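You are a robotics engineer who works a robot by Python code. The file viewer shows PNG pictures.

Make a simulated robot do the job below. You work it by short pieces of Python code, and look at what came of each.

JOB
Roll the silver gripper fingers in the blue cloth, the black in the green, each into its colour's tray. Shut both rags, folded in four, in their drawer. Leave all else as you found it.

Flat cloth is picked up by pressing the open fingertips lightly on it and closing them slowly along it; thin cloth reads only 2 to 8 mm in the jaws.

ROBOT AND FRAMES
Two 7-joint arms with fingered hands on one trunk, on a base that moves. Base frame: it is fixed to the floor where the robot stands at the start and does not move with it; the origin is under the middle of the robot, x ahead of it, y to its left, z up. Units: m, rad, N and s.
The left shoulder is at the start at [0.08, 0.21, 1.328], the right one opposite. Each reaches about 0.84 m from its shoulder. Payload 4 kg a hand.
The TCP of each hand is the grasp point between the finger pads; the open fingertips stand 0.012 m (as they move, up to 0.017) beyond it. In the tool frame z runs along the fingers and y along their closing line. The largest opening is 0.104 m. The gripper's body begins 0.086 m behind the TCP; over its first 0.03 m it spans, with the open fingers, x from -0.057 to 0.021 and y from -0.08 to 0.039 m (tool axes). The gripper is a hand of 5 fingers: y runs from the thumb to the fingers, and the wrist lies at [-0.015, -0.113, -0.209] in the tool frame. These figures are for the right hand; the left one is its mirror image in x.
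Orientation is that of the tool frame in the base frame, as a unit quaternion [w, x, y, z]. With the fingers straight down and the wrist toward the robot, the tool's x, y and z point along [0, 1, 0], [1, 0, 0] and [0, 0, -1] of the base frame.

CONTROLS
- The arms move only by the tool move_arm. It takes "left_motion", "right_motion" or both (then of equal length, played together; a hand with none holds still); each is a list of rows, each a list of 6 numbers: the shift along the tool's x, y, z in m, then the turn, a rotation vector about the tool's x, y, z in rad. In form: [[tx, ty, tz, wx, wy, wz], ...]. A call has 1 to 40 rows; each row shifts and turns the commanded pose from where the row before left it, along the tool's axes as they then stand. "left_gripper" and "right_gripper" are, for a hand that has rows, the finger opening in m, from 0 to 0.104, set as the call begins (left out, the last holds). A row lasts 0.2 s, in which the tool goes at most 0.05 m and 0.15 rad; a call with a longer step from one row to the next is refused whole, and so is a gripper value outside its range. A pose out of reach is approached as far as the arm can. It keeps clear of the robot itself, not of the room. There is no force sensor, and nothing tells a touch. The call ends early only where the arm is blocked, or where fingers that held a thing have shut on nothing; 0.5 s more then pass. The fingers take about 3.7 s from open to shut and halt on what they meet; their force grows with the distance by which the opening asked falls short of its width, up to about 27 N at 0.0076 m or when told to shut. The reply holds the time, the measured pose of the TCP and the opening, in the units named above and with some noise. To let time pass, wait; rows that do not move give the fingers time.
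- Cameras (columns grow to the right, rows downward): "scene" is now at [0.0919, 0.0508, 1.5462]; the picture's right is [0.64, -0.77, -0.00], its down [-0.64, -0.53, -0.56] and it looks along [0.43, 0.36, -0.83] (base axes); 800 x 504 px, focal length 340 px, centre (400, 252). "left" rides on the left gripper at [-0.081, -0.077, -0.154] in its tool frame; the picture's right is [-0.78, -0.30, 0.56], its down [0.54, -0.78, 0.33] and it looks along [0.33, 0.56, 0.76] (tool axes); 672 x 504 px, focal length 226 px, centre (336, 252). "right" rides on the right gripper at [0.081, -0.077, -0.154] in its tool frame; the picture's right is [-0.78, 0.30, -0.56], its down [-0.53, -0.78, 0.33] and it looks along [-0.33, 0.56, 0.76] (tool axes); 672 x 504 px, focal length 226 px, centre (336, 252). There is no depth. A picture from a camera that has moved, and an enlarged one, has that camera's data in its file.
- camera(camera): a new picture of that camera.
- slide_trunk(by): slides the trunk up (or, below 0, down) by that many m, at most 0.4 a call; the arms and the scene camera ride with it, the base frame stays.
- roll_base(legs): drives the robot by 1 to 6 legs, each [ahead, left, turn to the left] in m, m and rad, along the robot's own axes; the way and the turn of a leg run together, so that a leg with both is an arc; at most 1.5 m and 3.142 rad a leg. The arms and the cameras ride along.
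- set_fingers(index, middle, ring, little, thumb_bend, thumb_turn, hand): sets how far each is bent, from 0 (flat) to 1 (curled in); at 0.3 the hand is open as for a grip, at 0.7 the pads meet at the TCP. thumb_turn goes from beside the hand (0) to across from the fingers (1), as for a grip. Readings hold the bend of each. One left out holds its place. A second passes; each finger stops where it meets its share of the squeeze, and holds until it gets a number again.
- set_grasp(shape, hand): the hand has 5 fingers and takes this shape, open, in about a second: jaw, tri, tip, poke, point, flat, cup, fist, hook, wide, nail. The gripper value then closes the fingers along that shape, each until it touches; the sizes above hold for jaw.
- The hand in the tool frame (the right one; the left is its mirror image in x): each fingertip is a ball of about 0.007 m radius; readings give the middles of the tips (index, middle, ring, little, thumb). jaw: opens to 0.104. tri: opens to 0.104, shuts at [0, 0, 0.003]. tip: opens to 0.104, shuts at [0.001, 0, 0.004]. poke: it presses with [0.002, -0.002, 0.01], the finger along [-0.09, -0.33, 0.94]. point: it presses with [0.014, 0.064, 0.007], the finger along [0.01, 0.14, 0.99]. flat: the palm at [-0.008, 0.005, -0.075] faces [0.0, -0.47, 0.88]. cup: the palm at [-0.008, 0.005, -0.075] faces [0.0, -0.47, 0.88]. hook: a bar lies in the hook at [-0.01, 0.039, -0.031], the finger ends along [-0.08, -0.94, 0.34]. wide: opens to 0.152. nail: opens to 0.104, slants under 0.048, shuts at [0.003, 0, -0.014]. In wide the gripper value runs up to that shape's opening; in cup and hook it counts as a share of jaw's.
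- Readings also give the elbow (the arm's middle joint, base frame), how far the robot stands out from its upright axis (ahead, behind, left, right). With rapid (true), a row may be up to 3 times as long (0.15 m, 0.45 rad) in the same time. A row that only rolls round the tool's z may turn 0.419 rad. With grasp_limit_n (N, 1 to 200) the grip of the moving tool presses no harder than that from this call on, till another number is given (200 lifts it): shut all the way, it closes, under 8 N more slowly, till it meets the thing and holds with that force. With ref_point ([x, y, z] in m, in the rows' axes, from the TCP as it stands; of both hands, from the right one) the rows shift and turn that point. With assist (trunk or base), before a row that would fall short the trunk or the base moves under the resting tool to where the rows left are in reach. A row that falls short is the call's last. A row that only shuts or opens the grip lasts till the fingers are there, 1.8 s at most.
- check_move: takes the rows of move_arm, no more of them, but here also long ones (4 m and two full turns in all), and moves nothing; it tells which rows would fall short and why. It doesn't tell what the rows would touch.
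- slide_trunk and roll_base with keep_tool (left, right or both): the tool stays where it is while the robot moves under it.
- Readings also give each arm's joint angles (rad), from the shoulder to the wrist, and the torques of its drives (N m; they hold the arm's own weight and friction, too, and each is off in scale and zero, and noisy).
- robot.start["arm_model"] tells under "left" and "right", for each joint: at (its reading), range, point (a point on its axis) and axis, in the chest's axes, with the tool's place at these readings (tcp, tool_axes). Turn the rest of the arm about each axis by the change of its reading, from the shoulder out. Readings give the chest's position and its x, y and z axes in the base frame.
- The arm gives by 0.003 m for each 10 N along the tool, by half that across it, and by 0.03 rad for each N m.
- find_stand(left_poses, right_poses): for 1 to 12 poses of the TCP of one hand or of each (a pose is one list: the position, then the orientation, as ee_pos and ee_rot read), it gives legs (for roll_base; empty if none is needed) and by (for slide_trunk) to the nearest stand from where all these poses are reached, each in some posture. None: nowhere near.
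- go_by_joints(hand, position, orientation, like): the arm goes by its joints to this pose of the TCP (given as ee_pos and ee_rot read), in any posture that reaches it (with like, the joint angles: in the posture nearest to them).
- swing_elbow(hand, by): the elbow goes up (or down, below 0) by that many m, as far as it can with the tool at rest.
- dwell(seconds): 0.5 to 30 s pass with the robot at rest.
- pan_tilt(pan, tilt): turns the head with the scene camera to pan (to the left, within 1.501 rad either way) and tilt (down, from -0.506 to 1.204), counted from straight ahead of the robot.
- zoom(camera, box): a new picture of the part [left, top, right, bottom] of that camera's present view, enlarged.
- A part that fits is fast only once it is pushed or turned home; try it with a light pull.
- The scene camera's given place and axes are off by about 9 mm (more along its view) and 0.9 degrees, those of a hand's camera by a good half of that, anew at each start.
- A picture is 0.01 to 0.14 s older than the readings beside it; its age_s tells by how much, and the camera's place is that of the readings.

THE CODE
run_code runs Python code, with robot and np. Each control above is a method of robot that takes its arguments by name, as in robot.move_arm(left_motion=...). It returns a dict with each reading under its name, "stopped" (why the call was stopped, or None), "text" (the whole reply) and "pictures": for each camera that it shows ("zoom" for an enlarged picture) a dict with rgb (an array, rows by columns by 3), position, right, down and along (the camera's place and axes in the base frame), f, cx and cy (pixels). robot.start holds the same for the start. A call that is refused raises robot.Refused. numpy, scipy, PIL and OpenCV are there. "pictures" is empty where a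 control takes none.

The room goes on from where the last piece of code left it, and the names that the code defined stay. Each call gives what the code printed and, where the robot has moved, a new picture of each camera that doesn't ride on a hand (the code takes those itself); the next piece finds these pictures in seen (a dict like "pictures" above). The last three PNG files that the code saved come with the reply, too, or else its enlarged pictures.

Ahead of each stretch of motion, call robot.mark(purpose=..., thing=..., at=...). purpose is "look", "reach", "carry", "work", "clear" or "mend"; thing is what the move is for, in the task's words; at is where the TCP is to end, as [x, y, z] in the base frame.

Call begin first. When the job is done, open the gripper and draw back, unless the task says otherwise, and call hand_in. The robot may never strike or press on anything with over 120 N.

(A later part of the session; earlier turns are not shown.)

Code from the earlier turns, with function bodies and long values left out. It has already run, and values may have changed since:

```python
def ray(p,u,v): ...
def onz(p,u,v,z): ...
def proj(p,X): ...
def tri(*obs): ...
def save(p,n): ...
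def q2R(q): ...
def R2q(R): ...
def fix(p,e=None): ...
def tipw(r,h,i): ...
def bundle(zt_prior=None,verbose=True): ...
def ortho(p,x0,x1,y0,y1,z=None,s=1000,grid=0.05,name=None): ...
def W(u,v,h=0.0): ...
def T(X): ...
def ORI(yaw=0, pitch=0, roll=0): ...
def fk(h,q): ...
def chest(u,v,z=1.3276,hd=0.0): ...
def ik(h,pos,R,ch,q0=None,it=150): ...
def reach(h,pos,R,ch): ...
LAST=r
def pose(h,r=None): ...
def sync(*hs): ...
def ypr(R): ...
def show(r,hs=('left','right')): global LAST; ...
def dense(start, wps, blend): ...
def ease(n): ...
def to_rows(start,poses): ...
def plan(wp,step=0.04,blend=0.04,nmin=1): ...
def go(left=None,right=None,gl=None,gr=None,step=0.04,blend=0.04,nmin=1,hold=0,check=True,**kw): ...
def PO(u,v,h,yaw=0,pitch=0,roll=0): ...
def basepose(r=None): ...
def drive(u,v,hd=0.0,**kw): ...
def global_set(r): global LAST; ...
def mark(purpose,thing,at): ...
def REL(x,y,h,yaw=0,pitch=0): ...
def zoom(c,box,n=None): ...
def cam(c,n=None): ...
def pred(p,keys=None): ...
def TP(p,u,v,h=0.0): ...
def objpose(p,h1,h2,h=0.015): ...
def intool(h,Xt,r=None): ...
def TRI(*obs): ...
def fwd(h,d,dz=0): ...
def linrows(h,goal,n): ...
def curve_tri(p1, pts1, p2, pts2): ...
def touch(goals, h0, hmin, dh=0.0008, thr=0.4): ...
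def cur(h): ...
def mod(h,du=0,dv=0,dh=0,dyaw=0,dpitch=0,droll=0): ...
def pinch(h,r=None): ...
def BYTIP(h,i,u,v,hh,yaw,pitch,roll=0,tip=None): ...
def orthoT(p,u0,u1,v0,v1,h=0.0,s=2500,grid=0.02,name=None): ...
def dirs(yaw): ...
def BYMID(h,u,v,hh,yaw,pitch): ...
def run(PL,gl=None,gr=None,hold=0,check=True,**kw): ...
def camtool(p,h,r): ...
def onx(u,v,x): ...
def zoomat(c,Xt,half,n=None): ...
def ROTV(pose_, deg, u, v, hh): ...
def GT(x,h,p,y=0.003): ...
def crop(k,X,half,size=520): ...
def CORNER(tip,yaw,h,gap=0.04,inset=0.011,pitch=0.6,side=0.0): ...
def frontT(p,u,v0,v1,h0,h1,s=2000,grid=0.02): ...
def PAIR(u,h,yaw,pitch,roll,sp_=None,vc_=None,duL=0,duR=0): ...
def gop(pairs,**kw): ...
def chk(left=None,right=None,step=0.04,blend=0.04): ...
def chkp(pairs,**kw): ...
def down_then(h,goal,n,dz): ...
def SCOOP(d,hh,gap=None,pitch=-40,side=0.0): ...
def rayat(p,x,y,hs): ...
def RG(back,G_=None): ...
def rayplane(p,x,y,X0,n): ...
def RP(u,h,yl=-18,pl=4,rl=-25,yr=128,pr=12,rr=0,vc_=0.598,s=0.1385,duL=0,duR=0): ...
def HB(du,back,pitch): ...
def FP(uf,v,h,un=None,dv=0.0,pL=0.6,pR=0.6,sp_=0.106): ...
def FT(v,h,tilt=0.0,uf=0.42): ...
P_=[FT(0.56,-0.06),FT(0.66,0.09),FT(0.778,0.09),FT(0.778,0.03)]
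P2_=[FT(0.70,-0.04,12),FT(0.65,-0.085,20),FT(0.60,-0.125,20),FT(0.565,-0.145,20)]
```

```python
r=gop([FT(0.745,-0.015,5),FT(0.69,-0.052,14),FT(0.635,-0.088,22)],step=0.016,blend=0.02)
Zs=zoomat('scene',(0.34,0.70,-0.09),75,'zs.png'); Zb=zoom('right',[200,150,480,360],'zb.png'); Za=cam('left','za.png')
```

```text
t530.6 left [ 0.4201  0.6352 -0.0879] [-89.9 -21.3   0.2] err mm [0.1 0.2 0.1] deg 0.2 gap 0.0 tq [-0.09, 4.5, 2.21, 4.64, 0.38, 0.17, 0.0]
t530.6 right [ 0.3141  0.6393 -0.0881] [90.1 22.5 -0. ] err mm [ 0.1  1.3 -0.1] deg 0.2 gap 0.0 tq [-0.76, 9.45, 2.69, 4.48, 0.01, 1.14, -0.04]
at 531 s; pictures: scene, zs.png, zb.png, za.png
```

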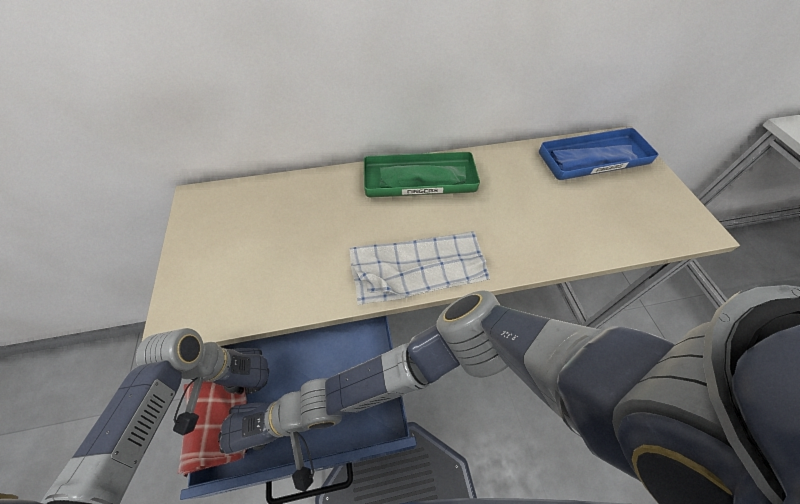

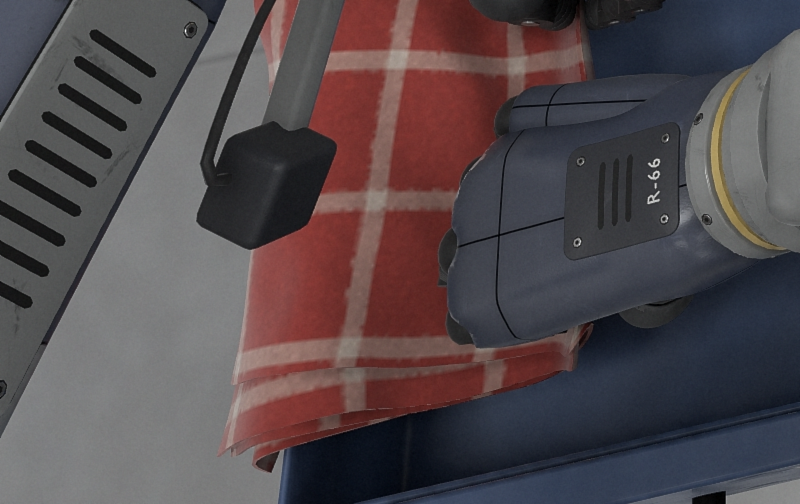

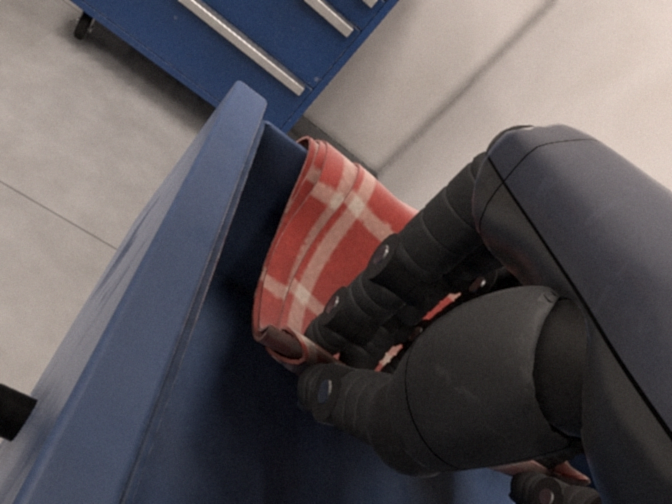

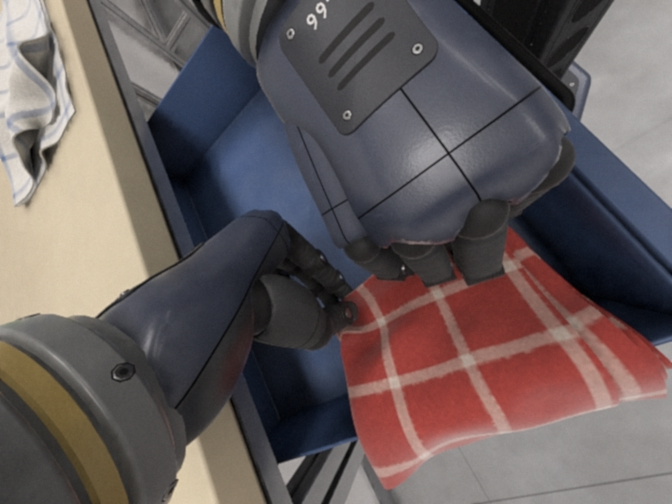

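```python
r=gop([FT(0.60,-0.122,22),FT(0.565,-0.140,22),FT(0.555,-0.146,22)],step=0.01,blend=0.015)
Zs=zoomat('scene',(0.34,0.63,-0.15),80,'zs.png'); Zb=zoom('right',[200,150,480,360],'zb.png'); Za=cam('left','za.png')
```

```text
t533.5 left [ 0.4205  0.5551 -0.1463] [-89.9 -21.5  -0. ] err mm [ 0.5  0.1 -0.3] deg 0.2 gap 0.0 tq [-0.47, 2.2, 1.72, 4.81, 0.37, 0.29, -0.05]
t533.5 right [ 0.3144  0.559  -0.1455] [90.  22.6 -0. ] err mm [0.4 1.  0.5] deg 0.0 gap 0.0 tq [-0.88, 7.34, 1.62, 3.9, -0.03, 0.78, -0.03]
at 533 s; pictures: scene, zs.png, zb.png, za.png
```

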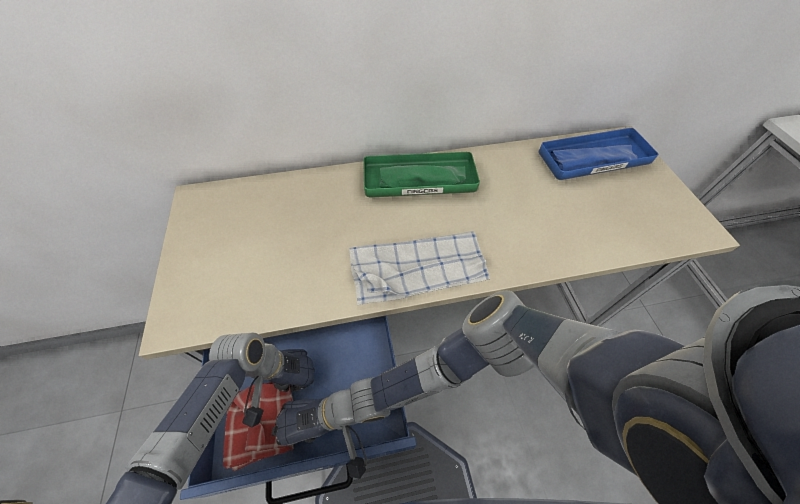

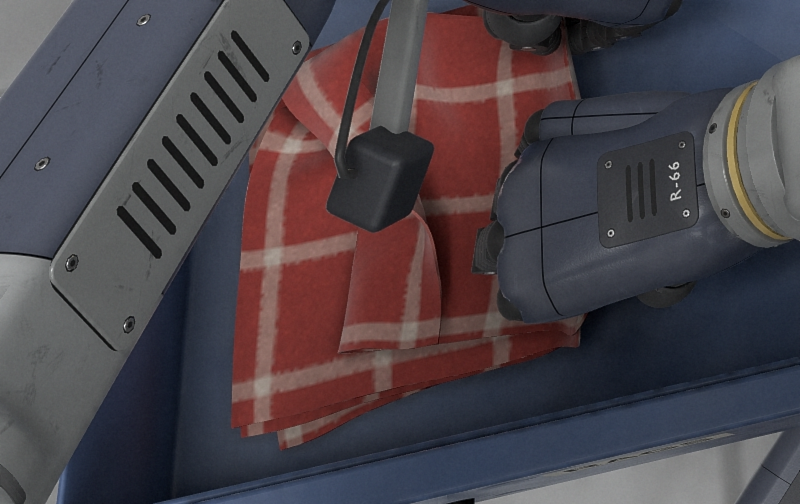

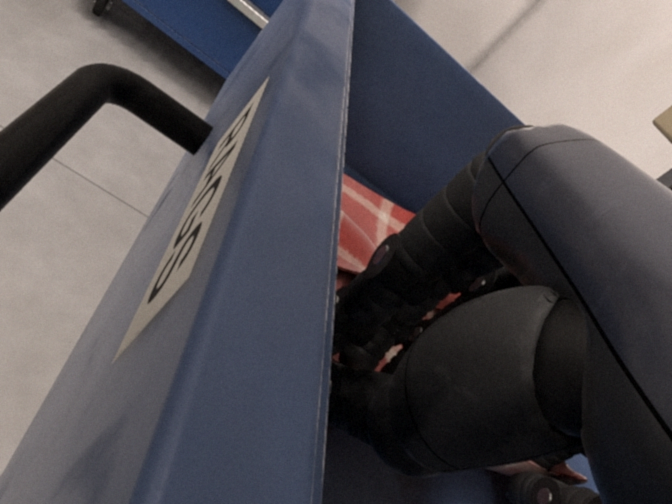

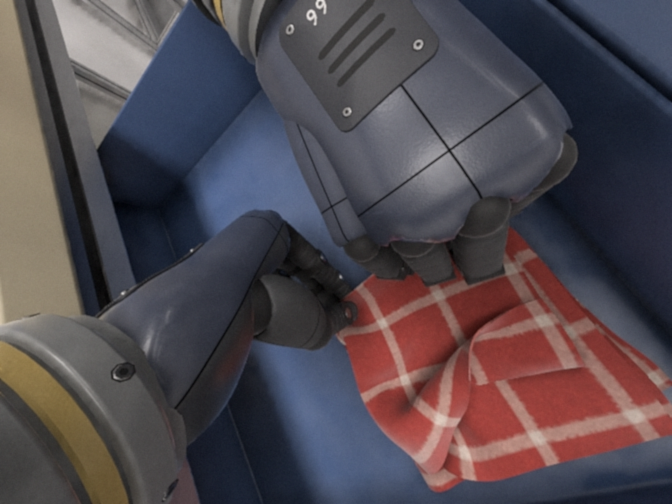

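```python
r=gop([FT(0.575,-0.115,18),FT(0.615,-0.075,12),FT(0.655,-0.042,6)],step=0.014,blend=0.02,hold=1)
Zs=zoomat('scene',(0.34,0.67,-0.12),80,'zs.png'); Zb=zoom('right',[200,150,480,360],'zb.png'); Za=cam('left','za.png')
```

```text
t536.3 left [ 0.4201  0.6549 -0.0425] [-90.1  -5.4  -0. ] err mm [ 0.1 -0.1 -0.5] deg 0.1 gap 0.0 tq [-0.12, 5.63, 2.52, 4.63, 0.65, -0.02, 0.06]
t536.3 right [ 0.3142  0.6597 -0.0425] [90.1  6.4  0.2] err mm [ 0.2  1.7 -0.5] deg 0.3 gap 0.0 tq [-0.1, 10.53, 2.77, 5.02, -0.04, 1.03, -0.08]
at 538 s; pictures: scene, zs.png, zb.png, za.png
```

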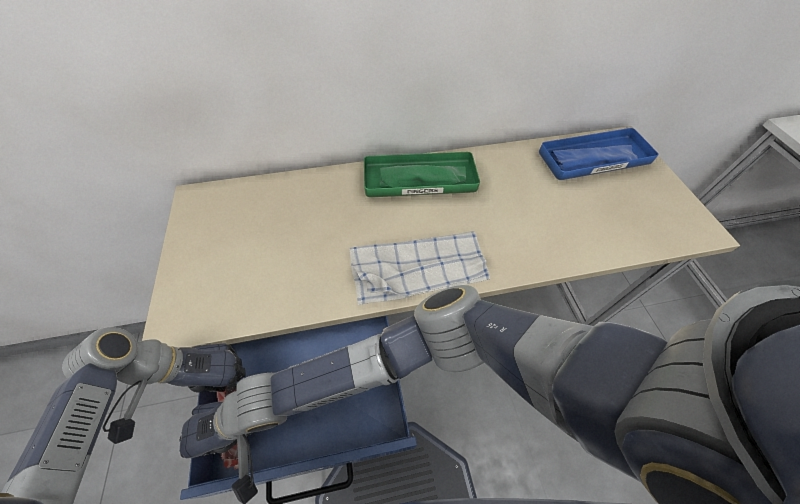

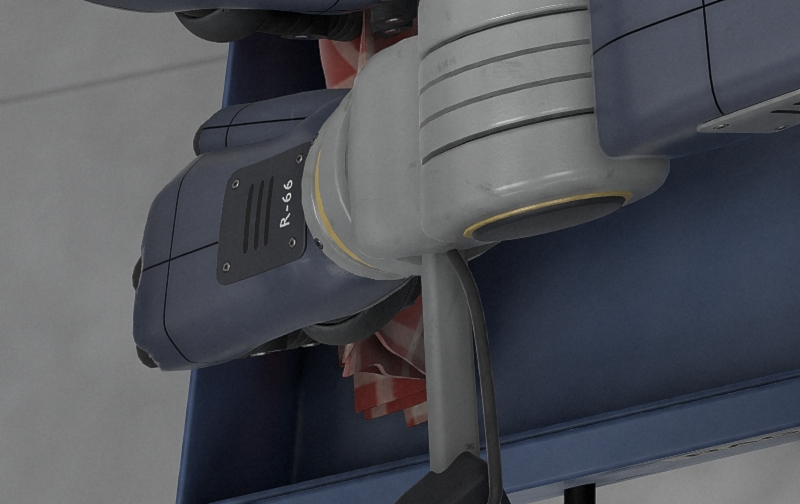

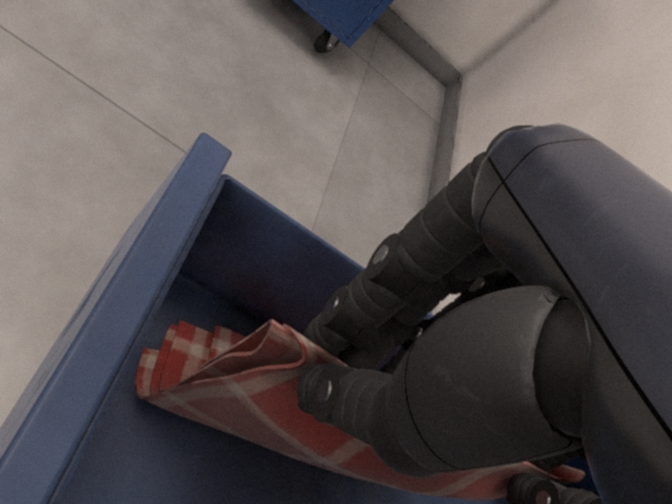

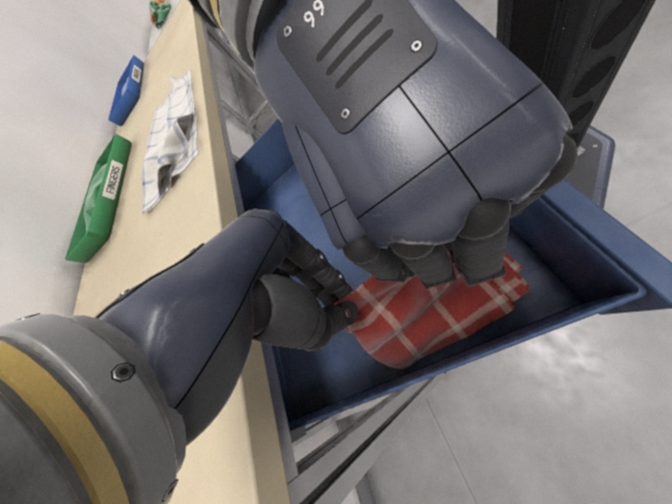

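```python
Za=zoom('left',[340,230,550,388],'za.png'); Zb=zoom('right',[245,265,345,340],'zb.png')
```

```text
at 539 s; pictures: za.png, zb.png
```

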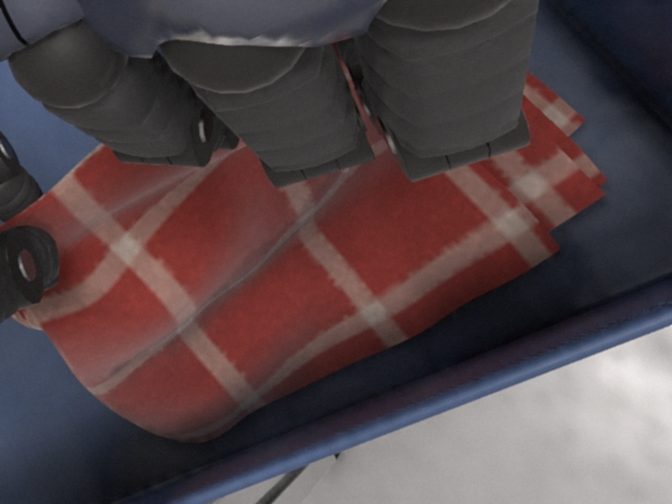

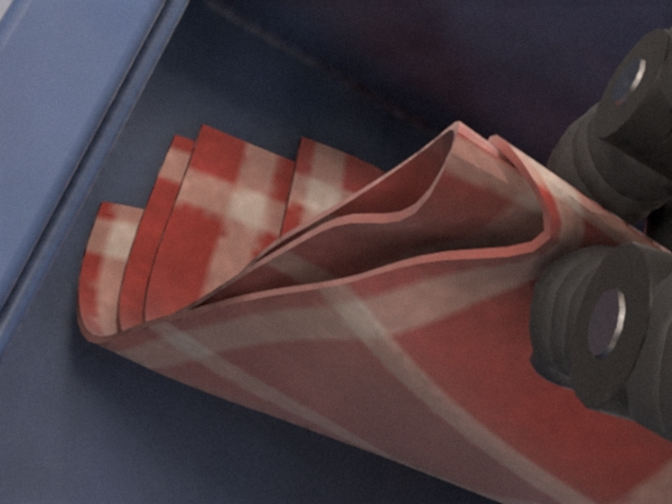

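```python
mark('carry','red rag',W(0.42,0.548,-0.146))
r=gop([FT(0.618,-0.074,12),FT(0.575,-0.113,18),FT(0.549,-0.146,22)],step=0.012,blend=0.02)
Zs=zoomat('scene',(0.34,0.63,-0.15),80,'zs.png'); Za=cam('left','za.png')
```

```text
t542.2 left [ 0.4198  0.5485 -0.1463] [-89.9 -21.3   0.2] err mm [-0.2 -0.5 -0.3] deg 0.2 gap 0.0 tq [0.12, 2.13, 1.21, 4.75, 0.4, 0.16, -0.02]
t542.2 right [ 0.3143  0.5529 -0.1457] [89.9 22.3  0.2] err mm [0.3 0.9 0.3] deg 0.3 gap 0.0 tq [-0.27, 7.13, 1.91, 3.82, -0.01, 0.75, -0.13]
at 542 s; pictures: scene, zs.png, za.png
```

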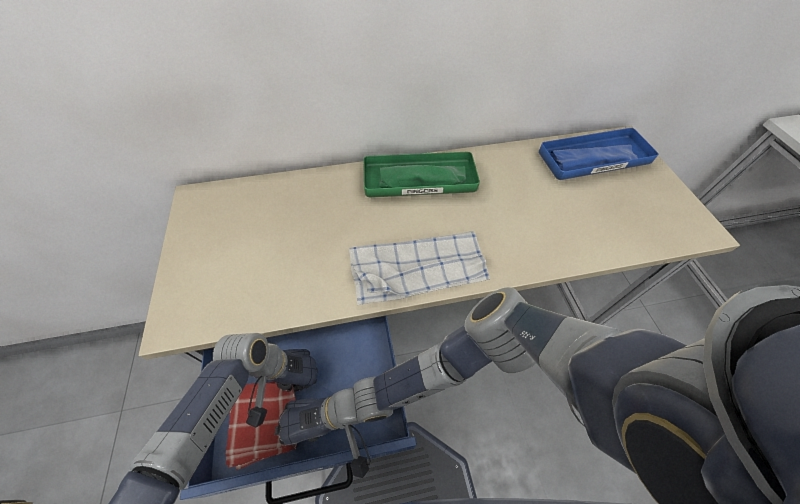

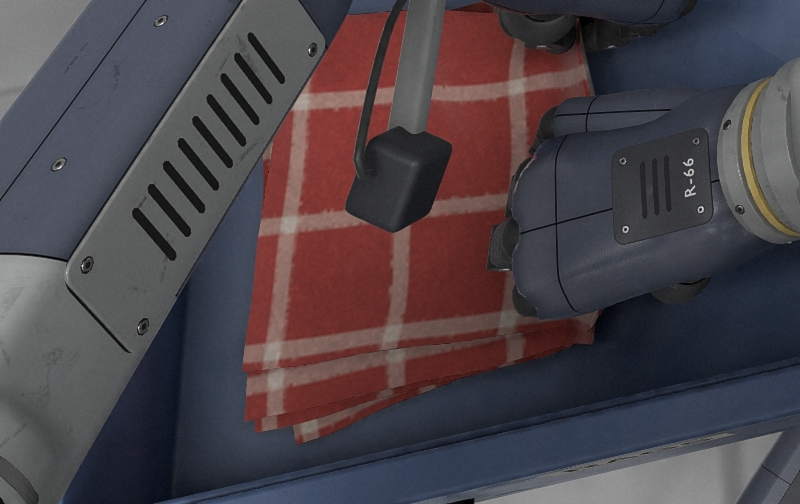

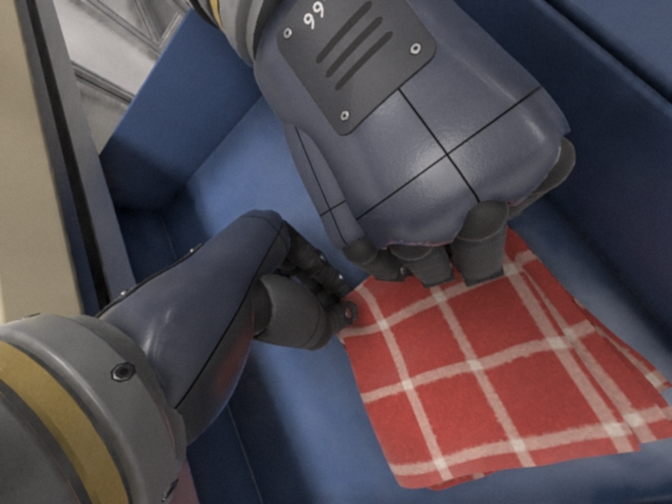

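```python
mark('clear','red rag',W(0.42,0.50,0.06))
r=run({'left':linrows('left',mod('left',dh=0.001),3),'right':linrows('right',mod('right',dh=0.001),3)},gl=0.028,gr=0.028,hold=2)
gl_=[mod('left',dv=-0.018,dh=0.02),mod('left',dv=-0.03,dh=0.08,dpitch=10),PO(0.41,0.47,0.07,-90,0)]
gr_=[mod('right',dv=-0.018,dh=0.02),mod('right',dv=-0.045,dh=0.08,dpitch=-10),PO(0.33,0.33,0.08,90,0.6)]
print(chk(gl_,gr_,step=0.03,blend=0.02))
r=go(left=gl_,right=gr_,step=0.03,blend=0.02)
Zs=zoomat('scene',(0.35,0.62,-0.16),80,'zs.png'); Zw=zoomat('scene',(0.60,0.225,0.0),95,'zw.png')
```

```text
t544.0 left [ 0.4202  0.5487 -0.1455] [-90.  -21.3   0.3] err mm [ 0.2 -0.3 -0.5] deg 0.3 gap 0.0276 tq [-0.18, 2.43, 1.53, 4.82, 0.38, 0.09, 0.04]
t544.0 right [ 0.3139  0.5533 -0.1447] [89.9 22.3  0.2] err mm [-0.1  1.3  0.3] deg 0.3 gap 0.0283 tq [-0.01, 6.58, 1.69, 3.23, -0.09, 0.51, -0.17]
(True, 13, '')
t547.8 left [0.41   0.4699 0.0691] [-90.1  -0.2  -0.2] err mm [ 0.  -0.1 -0.9] deg 0.3 gap 0.0276 tq [-0.6, 2.12, 2.1, 4.62, 0.69, 0.26, 0.07]
t547.8 right [0.3301 0.3313 0.0798] [89.9  0.5  0.2] err mm [ 0.1  1.3 -0.2] deg 0.3 gap 0.029 tq [-0.3, 6.68, 2.87, 4.52, 0.01, 0.85, -0.07]
at 548 s; pictures: scene, zs.png, zw.png
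```

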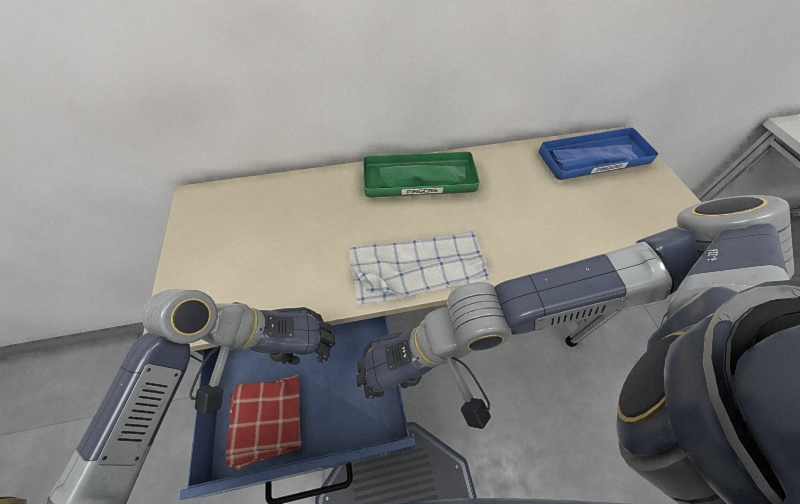

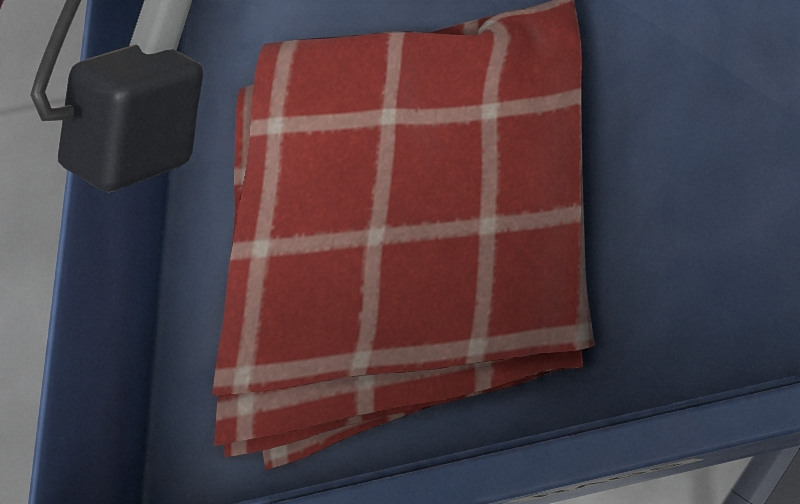

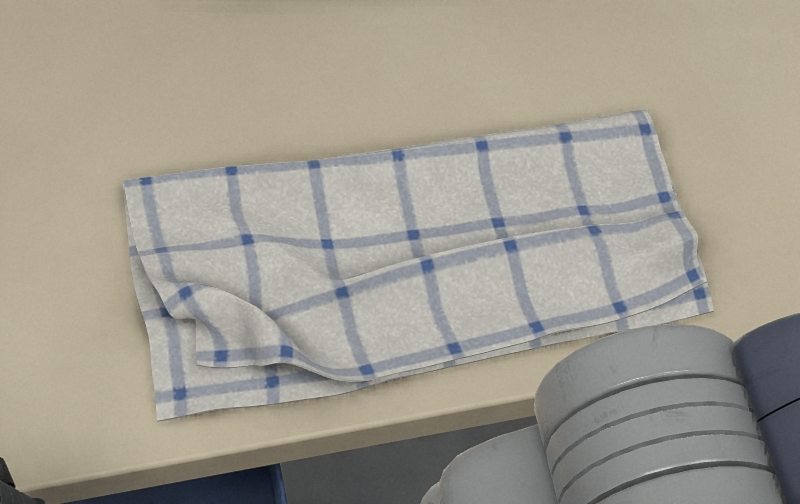

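```python
for n,px in [('NL',(158,420)),('NR',(713,311)),('FL',(123,182)),('FR',(648,110)),('top NL',(197,365)),('top NR',(707,284))]: print(n,TP(Zw,*px,0.002))
for n,px in [('r6c0',(180,394)),('r5c0',(170,311)),('r0c3',(455,349)),('r2c3',(414,233)),('r3c3',(398,156))]: print(n,TP(Zw,*px,0.002))
Za=zoomat('left',(0.6,0.28,0.0),110,'za.png'); Zw1=zoomat('scene',(0.595,0.35,0.01),34,'zw1.png'); Zw2=zoomat('scene',(0.595,0.085,0.01),34,'zw2.png')
```

```text
NL [0.5252 0.3716 0.002 ]
NR [0.5302 0.0653 0.002 ]
FL [0.6778 0.3719 0.002 ]
FR [0.6686 0.0569 0.002 ]
top NL [0.5528 0.347  0.002 ]
top NR [0.5471 0.0628 0.002 ]
r6c0 [0.5377 0.3583 0.002 ]
r5c0 [0.5881 0.3567 0.002 ]
r0c3 [0.5352 0.2096 0.002 ]
r2c3 [0.6111 0.2145 0.002 ]
r3c3 [0.6648 0.2116 0.002 ]
at 548 s; pictures: za.png, zw1.png, zw2.png
```

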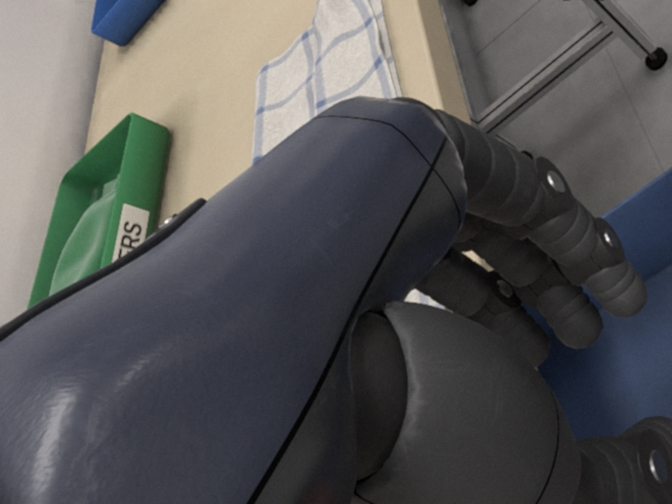

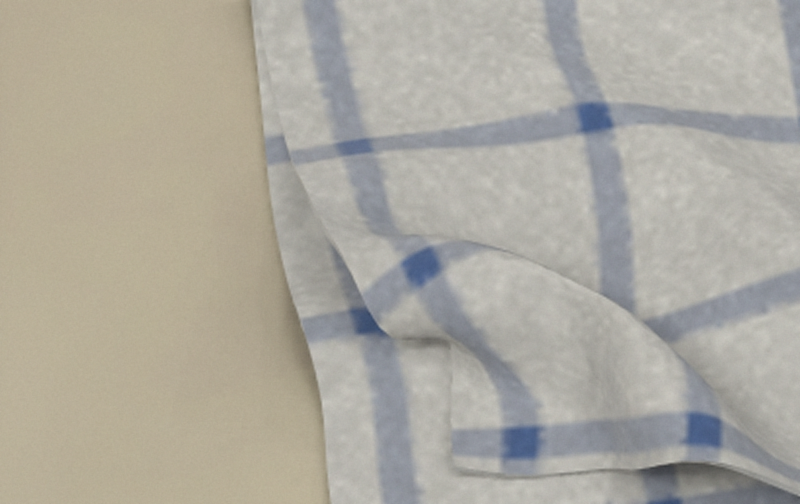

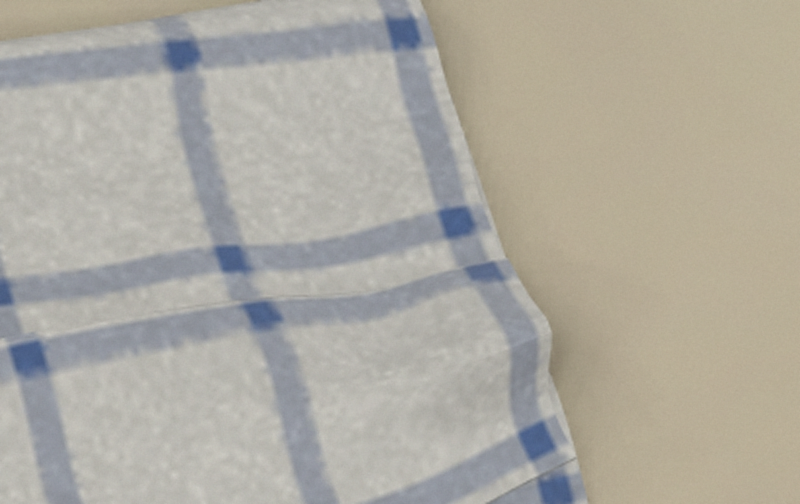

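```python
def TH_(h,u,v,hh,pitch=38,roll=0,dy=0,gap=None):
    yaw=(90 if h=='right' else -90)+dy
    t=np.array(LAST[h+'_fingertips'][4]) if gap is None else np.array([0,-(gap/2+0.007),0.003])
    return BYTIP(h,4,u,v,hh,yaw,pitch,roll,tip=t)
mark('reach','white rag',TH_('left',0.585,0.35,0.009,gap=0.024)[0])
gl_=[PO(0.53,0.43,0.09,-90,25),TH_('left',0.583,0.395,0.02,gap=0.024)]
gr_=[PO(0.45,0.12,0.11,90,20),PO(0.56,0.045,0.08,90,34),TH_('right',0.578,0.03,0.02,gap=0.024)]
print(chk(gl_,gr_))
r=go(left=gl_,right=gr_,gl=0.024,gr=0.024,step=0.04,blend=0.04)
Za=zoomat('left',(0.585,0.345,0.01),90,'za.png'); Zb=zoomat('right',(0.58,0.07,0.01),90,'zb.png'); Zw=zoomat('scene',(0.60,0.225,0.0),110,'zw.png')
```

```text
(False, 13, 'right hand would fall short: row 12, 13 (row 12: joint 4 at its end (1 is at the shoulder); short by 0.016 m and 0.017 rad; the last pose is in reach with the trunk moved by -0.2 m; with assist the robot looks for a place from which the rows are in reach)\nleft ')
CHECK: right hand would fall short: row 12, 13 (row 12: joint 4 at its end (1 is at the shoulder); short by 0.016 m and 0.017 rad; the last pose is in reach with the trunk moved by -0.2 m; with assist the robot looks for a place from which the rows are in reach)
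left fingertips at the last pose, as now bent (base frame): [[0.529, 0.43, 0.898], [0.546, 0.432, 0.897], [0.562, 0.436, 0.901], [0.576, 0.444, 0.911], [0.531, 0.465, 0.872]]
right fingertips at the last pose, as now bent (base frame): [[0.56, 0.132, 0.898], [0.577, 0.134, 0.898], [0.594, 0.134, 0.901], [0.608, 0.13, 0.912], [0.57, 0.098, 0.872]]
Traceback (most recent call last):
  File "code216", line 9, in <module>
    r=go(left=gl_,right=gr_,gl=0.024,gr=0.024,step=0.04,blend=0.04)
  File "code10", line 67, in go
    return run(plan(wp,step,blend,nmin),gl,gr,hold,check,**kw)
  File "code74", line 8, in run
    print('CHECK:',c['text'][:900]); raise RuntimeError('rows fall short')
                                     ^^^^^^^^^^^^^^^^^^^^^^^^^^^^^^^^^^^^^
RuntimeError: rows fall short
at 548 s; pictures: scene
```

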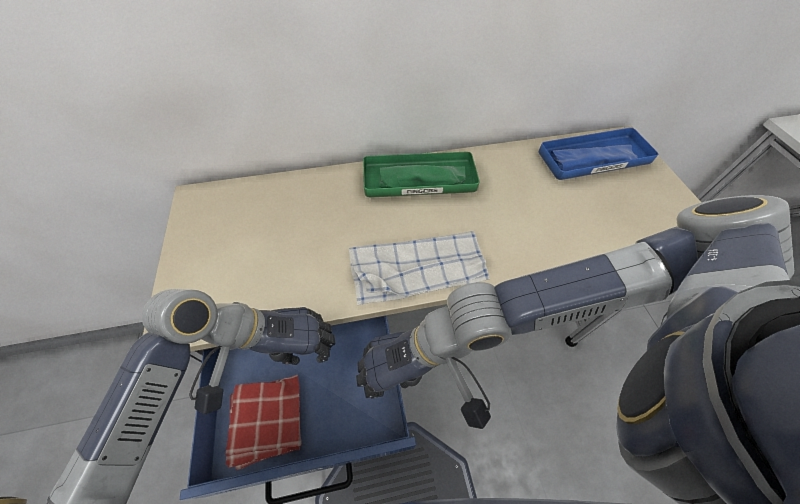

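```python
r=drive(0.125,0.24)
gl_=[PO(0.53,0.41,0.09,-90,25),TH_('left',0.583,0.395,0.02,gap=0.024)]
gr_=[PO(0.46,0.07,0.10,90,22),PO(0.56,0.045,0.075,90,34),TH_('right',0.578,0.03,0.02,gap=0.024)]
print(chk(gl_,gr_))
r=go(left=gl_,right=gr_,gl=0.024,gr=0.024,step=0.04,blend=0.04)
Za=zoomat('left',(0.585,0.345,0.01),90,'za.png'); Zb=zoomat('right',(0.58,0.07,0.01),90,'zb.png'); Zw=zoomat('scene',(0.60,0.225,0.0),110,'zw.png')
```

```text
t549.6 left [0.4346 0.3466 0.0685] [-90.3  -0.1  -0.2] err mm [0. 0. 0.] deg 0.0 gap 0.0276 tq [0.35, 3.0, 1.57, 5.1, 0.77, 0.34, 0.03]
t549.6 right [0.3541 0.2087 0.0791] [89.7  0.5  0.1] err mm [0. 0. 0.] deg 0.0 gap 0.029 tq [-0.22, 6.48, 2.81, 4.84, -0.05, 0.8, -0.02]
base [ 0.1249  0.2421 -0.006 ] chest [0.1257 0.2405 0.4742]
(True, 10, '')
t553.1 left [0.5834 0.3826 0.0343] [-90.2  37.9   0.1] err mm [0.4 0.8 0.2] deg 0.2 gap 0.0252 tq [0.2, 9.5, 2.15, 4.44, 1.1, -0.41, 0.06]
t553.1 right [0.5776 0.0442 0.0341] [90.  38.1 -0.1] err mm [-0.4  1.1  0. ] deg 0.2 gap 0.021 tq [0.08, 12.18, 2.43, 3.7, 1.03, -0.6, -0.01]
at 553 s; pictures: scene, za.png, zb.png, zw.png
```

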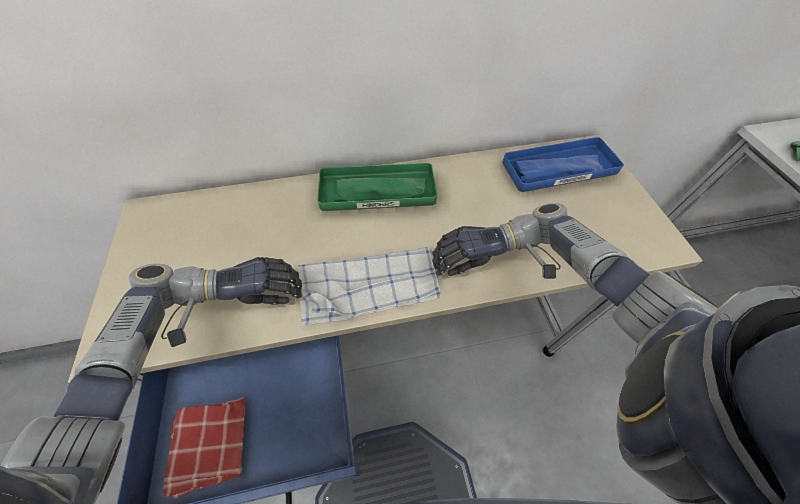

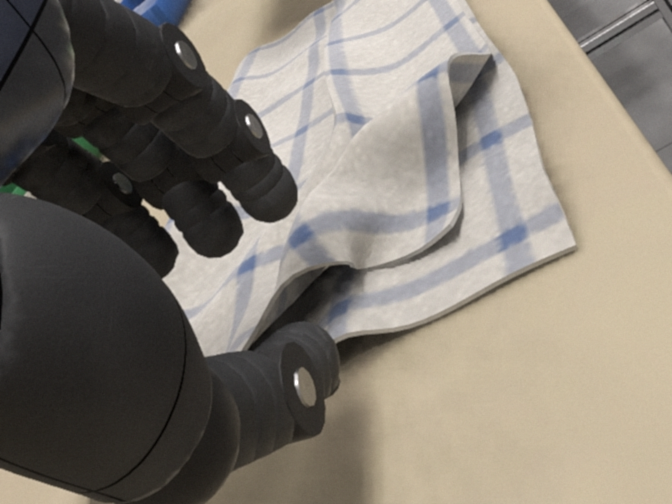

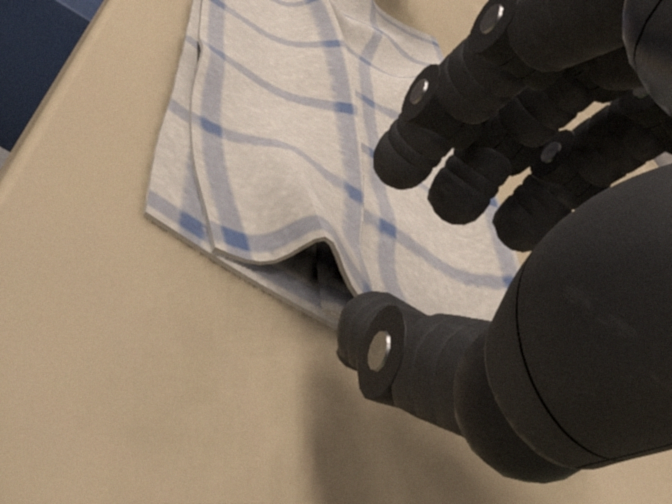

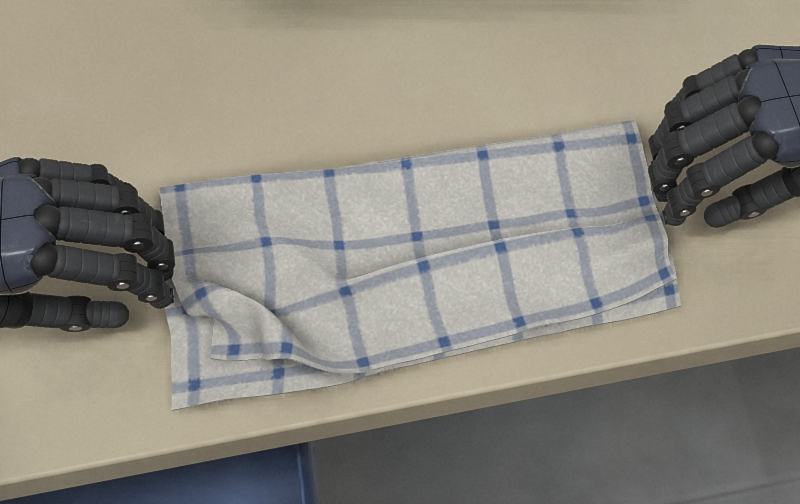

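```python
print('R crest',TRI((Zb,325,241),(Zw2,551,335)),TRI((Zb,325,241),(Zw2,530,295)))
print('R corner',TRI((Zb,213,250),(Zw2,578,460)))
print('R r1c6',TRI((Zb,355,282),(Zw2,484,271)),'r0c6',TRI((Zb,235,238),(Zw2,538,440)))
print('R bottom edge',TP(Zb,147,212,0.001),TP(Zb,330,325,0.001),'foot',TP(Zb,255,264,0.003),TP(Zb,358,298,0.005))
print('L tip',TRI((Za,461,212),(Zw1,452,466)))
print('L r1c0',TRI((Za,300,235),(Zw1,421,266)),'r0c0',TRI((Za,437,212),(Zw1,521,441)))
for a in [(365,268),(345,263),(320,267),(300,277),(280,295)]:
    for b in [(450,342),(388,335),(365,305)]:
        x=TRI((Za,*a),(Zw1,*b))
        if np.abs(np.array(x[1])).max()<6: print(a,b,x)
print('L bottom r5',TRI((Za,339,310),(Zw1,366,321)),'edge',TRI((Za,340,336),(Zw1,302,330)))
```

```text
R crest (array([0.5706, 0.0629, 0.0148]), [[-2.9, -0.3], [-0.4, -3.2]]) (array([0.5754, 0.0654, 0.0154]), [[14.0, 1.4], [1.1, 17.3]])
R corner (array([ 0.5499,  0.061 , -0.0007]), [[-2.0, -0.2], [-0.7, -2.0]])
R r1c6 (array([0.5893, 0.0688, 0.007 ]), [[6.9, 0.7], [0.1, 9.0]]) r0c6 (array([0.5548, 0.068 , 0.0008]), [[-0.9, -0.1], [-0.4, -0.8]])
R bottom edge [0.5321 0.0593 0.001 ] [0.5829 0.0545 0.001 ] foot [0.5597 0.0588 0.003 ] [0.5893 0.0648 0.005 ]
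L tip (array([0.5513, 0.3475, 0.0038]), [[-3.6, 0.3], [0.2, 5.0]])
L r1c0 (array([0.588 , 0.3472, 0.0208]), [[3.1, -0.5], [-1.5, -4.0]]) r0c0 (array([ 0.5584,  0.3336, -0.0013]), [[2.5, -0.3], [-0.8, -3.3]])
(365, 268) (450, 342) (array([0.5814, 0.344 , 0.0008]), [[2.4, -0.3], [-1.0, -3.1]])
(345, 263) (388, 335) (array([0.5798, 0.3556, 0.0114]), [[4.2, -0.6], [-1.6, -5.2]])
(320, 267) (365, 305) (array([0.5844, 0.359 , 0.016 ]), [[3.6, -0.5], [-1.6, -4.4]])
L bottom r5 (array([0.5882, 0.3595, 0.0029]), [[3.2, -0.5], [-1.4, -3.9]]) edge (array([0.5873, 0.3719, 0.0043]), [[1.5, -0.2], [-0.8, -1.6]])
at 553 s; pictures: none, as the robot has not moved
```

```python
gl_=[TH_('left',0.590,0.381,0.0125),TH_('left',0.590,0.352,0.0112)]
gr_=[TH_('right',0.572,0.043,0.0092),TH_('right',0.572,0.068,0.0090)]
r=go(left=gl_,right=gr_,step=0.007,blend=0.004)
for h in ('left','right'): print([np.round(T(tipw(LAST,h,i)),4) for i in range(5)])
Za=zoomat('left',(0.585,0.345,0.01),75,'za.png'); Zb=zoomat('right',(0.575,0.07,0.01),75,'zb.png'); Zw=zoomat('scene',(0.60,0.225,0.0),110,'zw.png')
```

```text
t555.2 left [0.59   0.339  0.0259] [-90.1  37.8  -0.1] err mm [-0.1  0.6 -0.6] deg 0.3 gap 0.0252 tq [-0.22, 9.17, 2.38, 4.62, 1.2, -0.44, 0.05]
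t555.2 right [0.5726 0.0816 0.0237] [90.  38.  -0.1] err mm [ 0.3  0.7 -0.2] deg 0.1 gap 0.021 tq [-0.53, 10.56, 2.78, 3.95, 1.13, -0.6, -0.03]
[array([0.5834, 0.3213, 0.0343]), array([0.6013, 0.3212, 0.0356]), array([0.6181, 0.3225, 0.0383]), array([0.6336, 0.3297, 0.0477]), array([0.59  , 0.3526, 0.0107])]
[array([0.5669, 0.0997, 0.0314]), array([0.5833, 0.0992, 0.0321]), array([0.6001, 0.0974, 0.0353]), array([0.6144, 0.091 , 0.0461]), array([0.5723, 0.0687, 0.0088])]
at 555 s; pictures: scene, za.png, zb.png, zw.png
```

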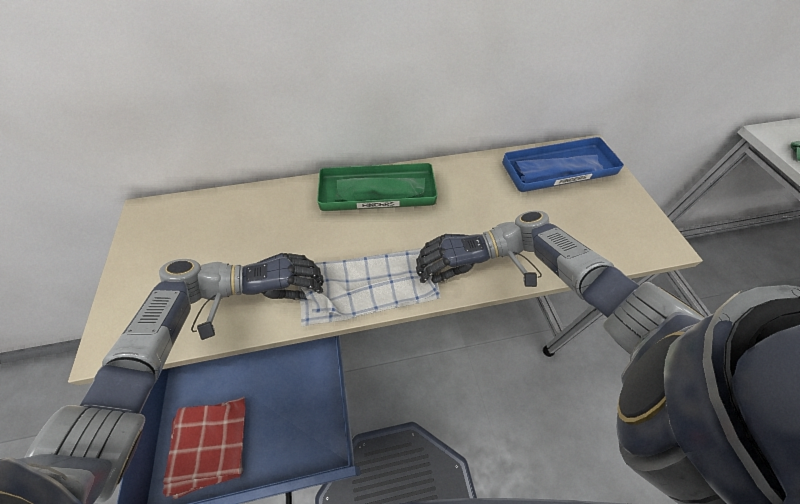

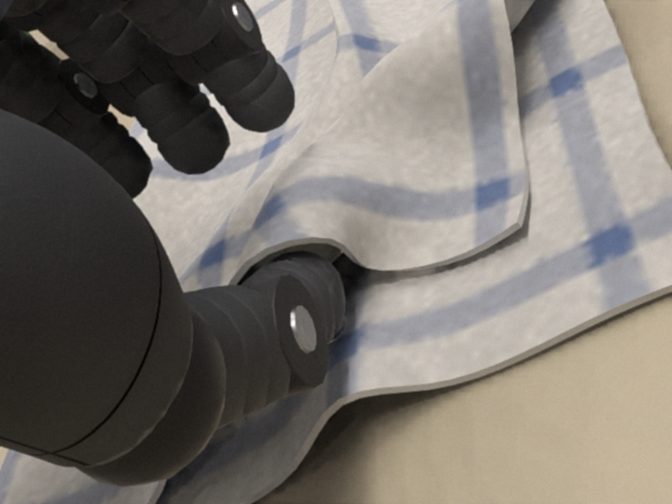

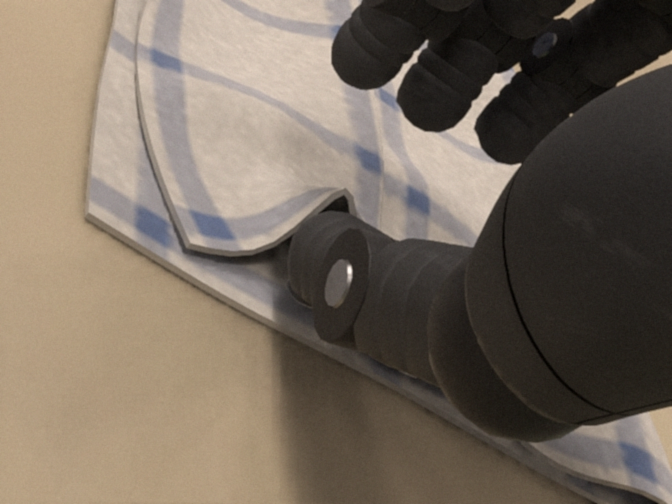

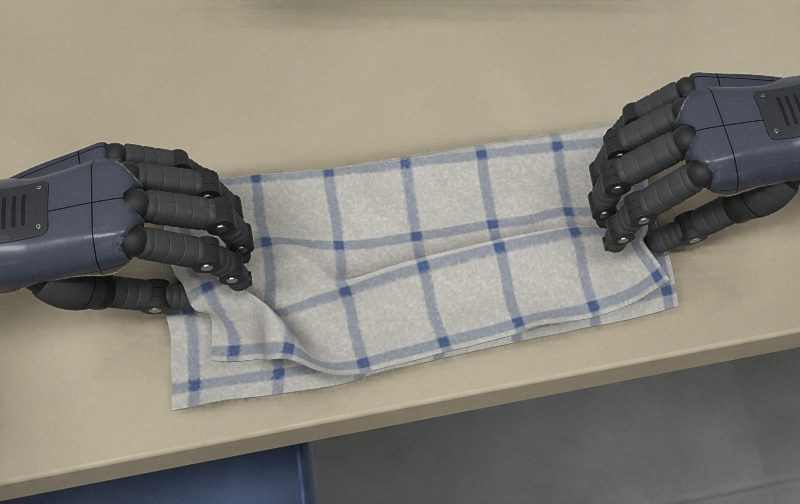

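```python
r=go(left=[mod('left',dv=-0.002)],right=[mod('right',dv=0.007,dh=-0.0003)],step=0.004)
Zb=zoomat('right',(0.575,0.075,0.01),60,'zb0.png')
r=run({'left':linrows('left',mod('left',dv=0.002),2),'right':linrows('right',mod('right',dh=-0.002),2)},gl=0.0,gr=0.0,hold=5,grasp_limit_n=12)
for h in ('left','right'): print(pinch(h),LAST[h+'_bend'])
Za=zoomat('left',(0.585,0.345,0.015),75,'za.png'); Zb=zoomat('right',(0.575,0.08,0.015),75,'zb.png')
```

```text
t556.1 left [0.5899 0.3374 0.0266] [-90.2  37.8   0.1] err mm [-0.2  1.   0.1] deg 0.3 gap 0.0252 tq [-0.02, 9.12, 2.25, 4.49, 1.21, -0.49, 0.01]
t556.1 right [0.5726 0.0886 0.0234] [90.  38.  -0.1] err mm [ 0.3  0.6 -0.2] deg 0.1 gap 0.021 tq [-0.72, 10.99, 2.95, 3.57, 1.24, -0.6, -0.08]
t557.9 left [0.5905 0.3391 0.0262] [-90.1  37.8   0.1] err mm [ 0.4  0.6 -0.3] deg 0.2 gap 0.0 tq [-0.2, 9.47, 2.17, 4.53, 1.18, -0.48, 0.04]
t557.9 right [0.5723 0.0885 0.0212] [90.  38.  -0.1] err mm [ 0.   0.6 -0.4] deg 0.1 gap 0.0 tq [-0.42, 10.74, 2.62, 3.86, 1.12, -0.64, -0.06]
[0.0117 0.0155] [0.7, 0.71, 0.72, 0.72, 0.7, 1.0]
[0.009  0.0127] [0.7, 0.71, 0.72, 0.72, 0.7, 1.0]
at 558 s; pictures: scene, zb0.png, za.png, zb.png
```

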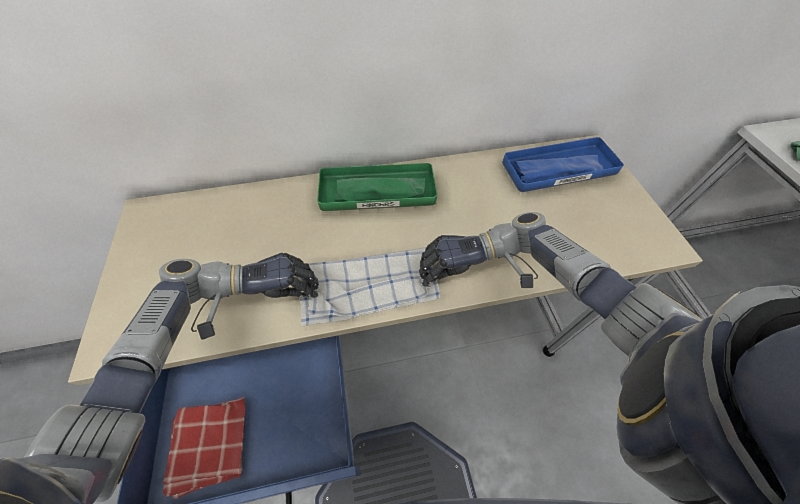

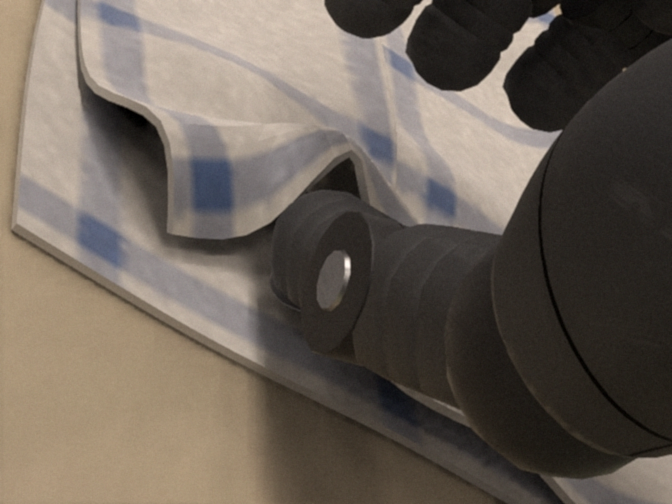

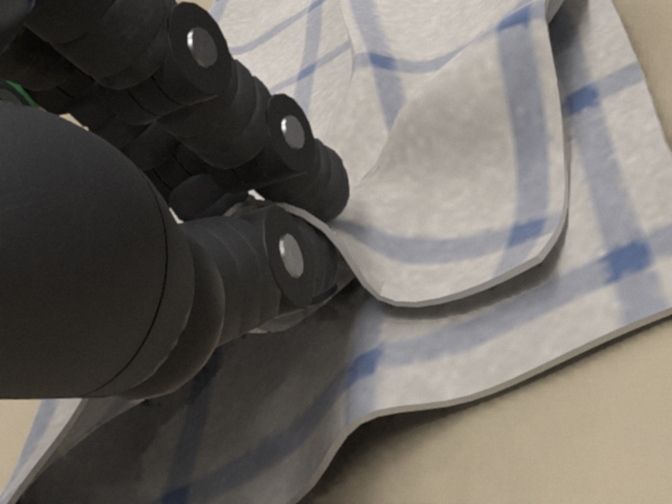

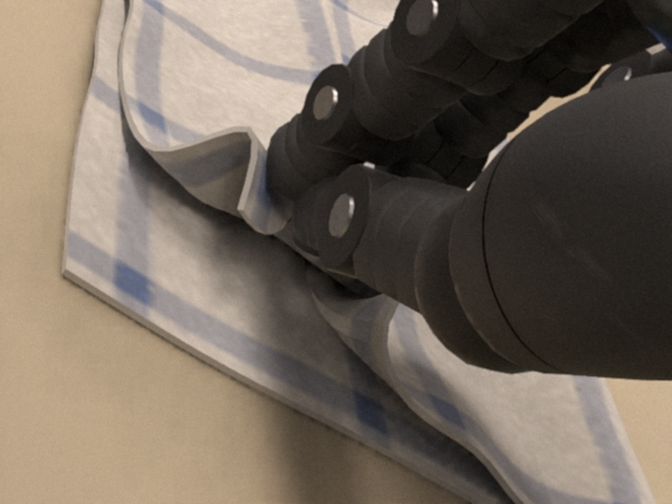

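```python
mark('mend','white rag',mod('right',dv=-0.035,dh=0.012)[0])
r=go(right=[mod('right',dv=-0.012,dh=0.008),mod('right',dv=-0.036,dh=0.012)],gr=0.024,step=0.01,blend=0.005)
Zb=zoomat('right',(0.57,0.08,0.01),75,'zb.png'); Zw2=zoomat('scene',(0.575,0.09,0.01),34,'zw2.png'); Zl=zoomat('left',(0.57,0.09,0.01),56,'zl.png')
```

```text
t559.4 right [0.572  0.0521 0.0336] [90.  38.1 -0.1] err mm [-0.3  0.1 -0. ] deg 0.2 gap 0.0227 tq [-0.47, 11.46, 2.7, 3.98, 1.12, -0.71, -0.03]
at 559 s; pictures: scene, zb.png, zw2.png, zl.png
```

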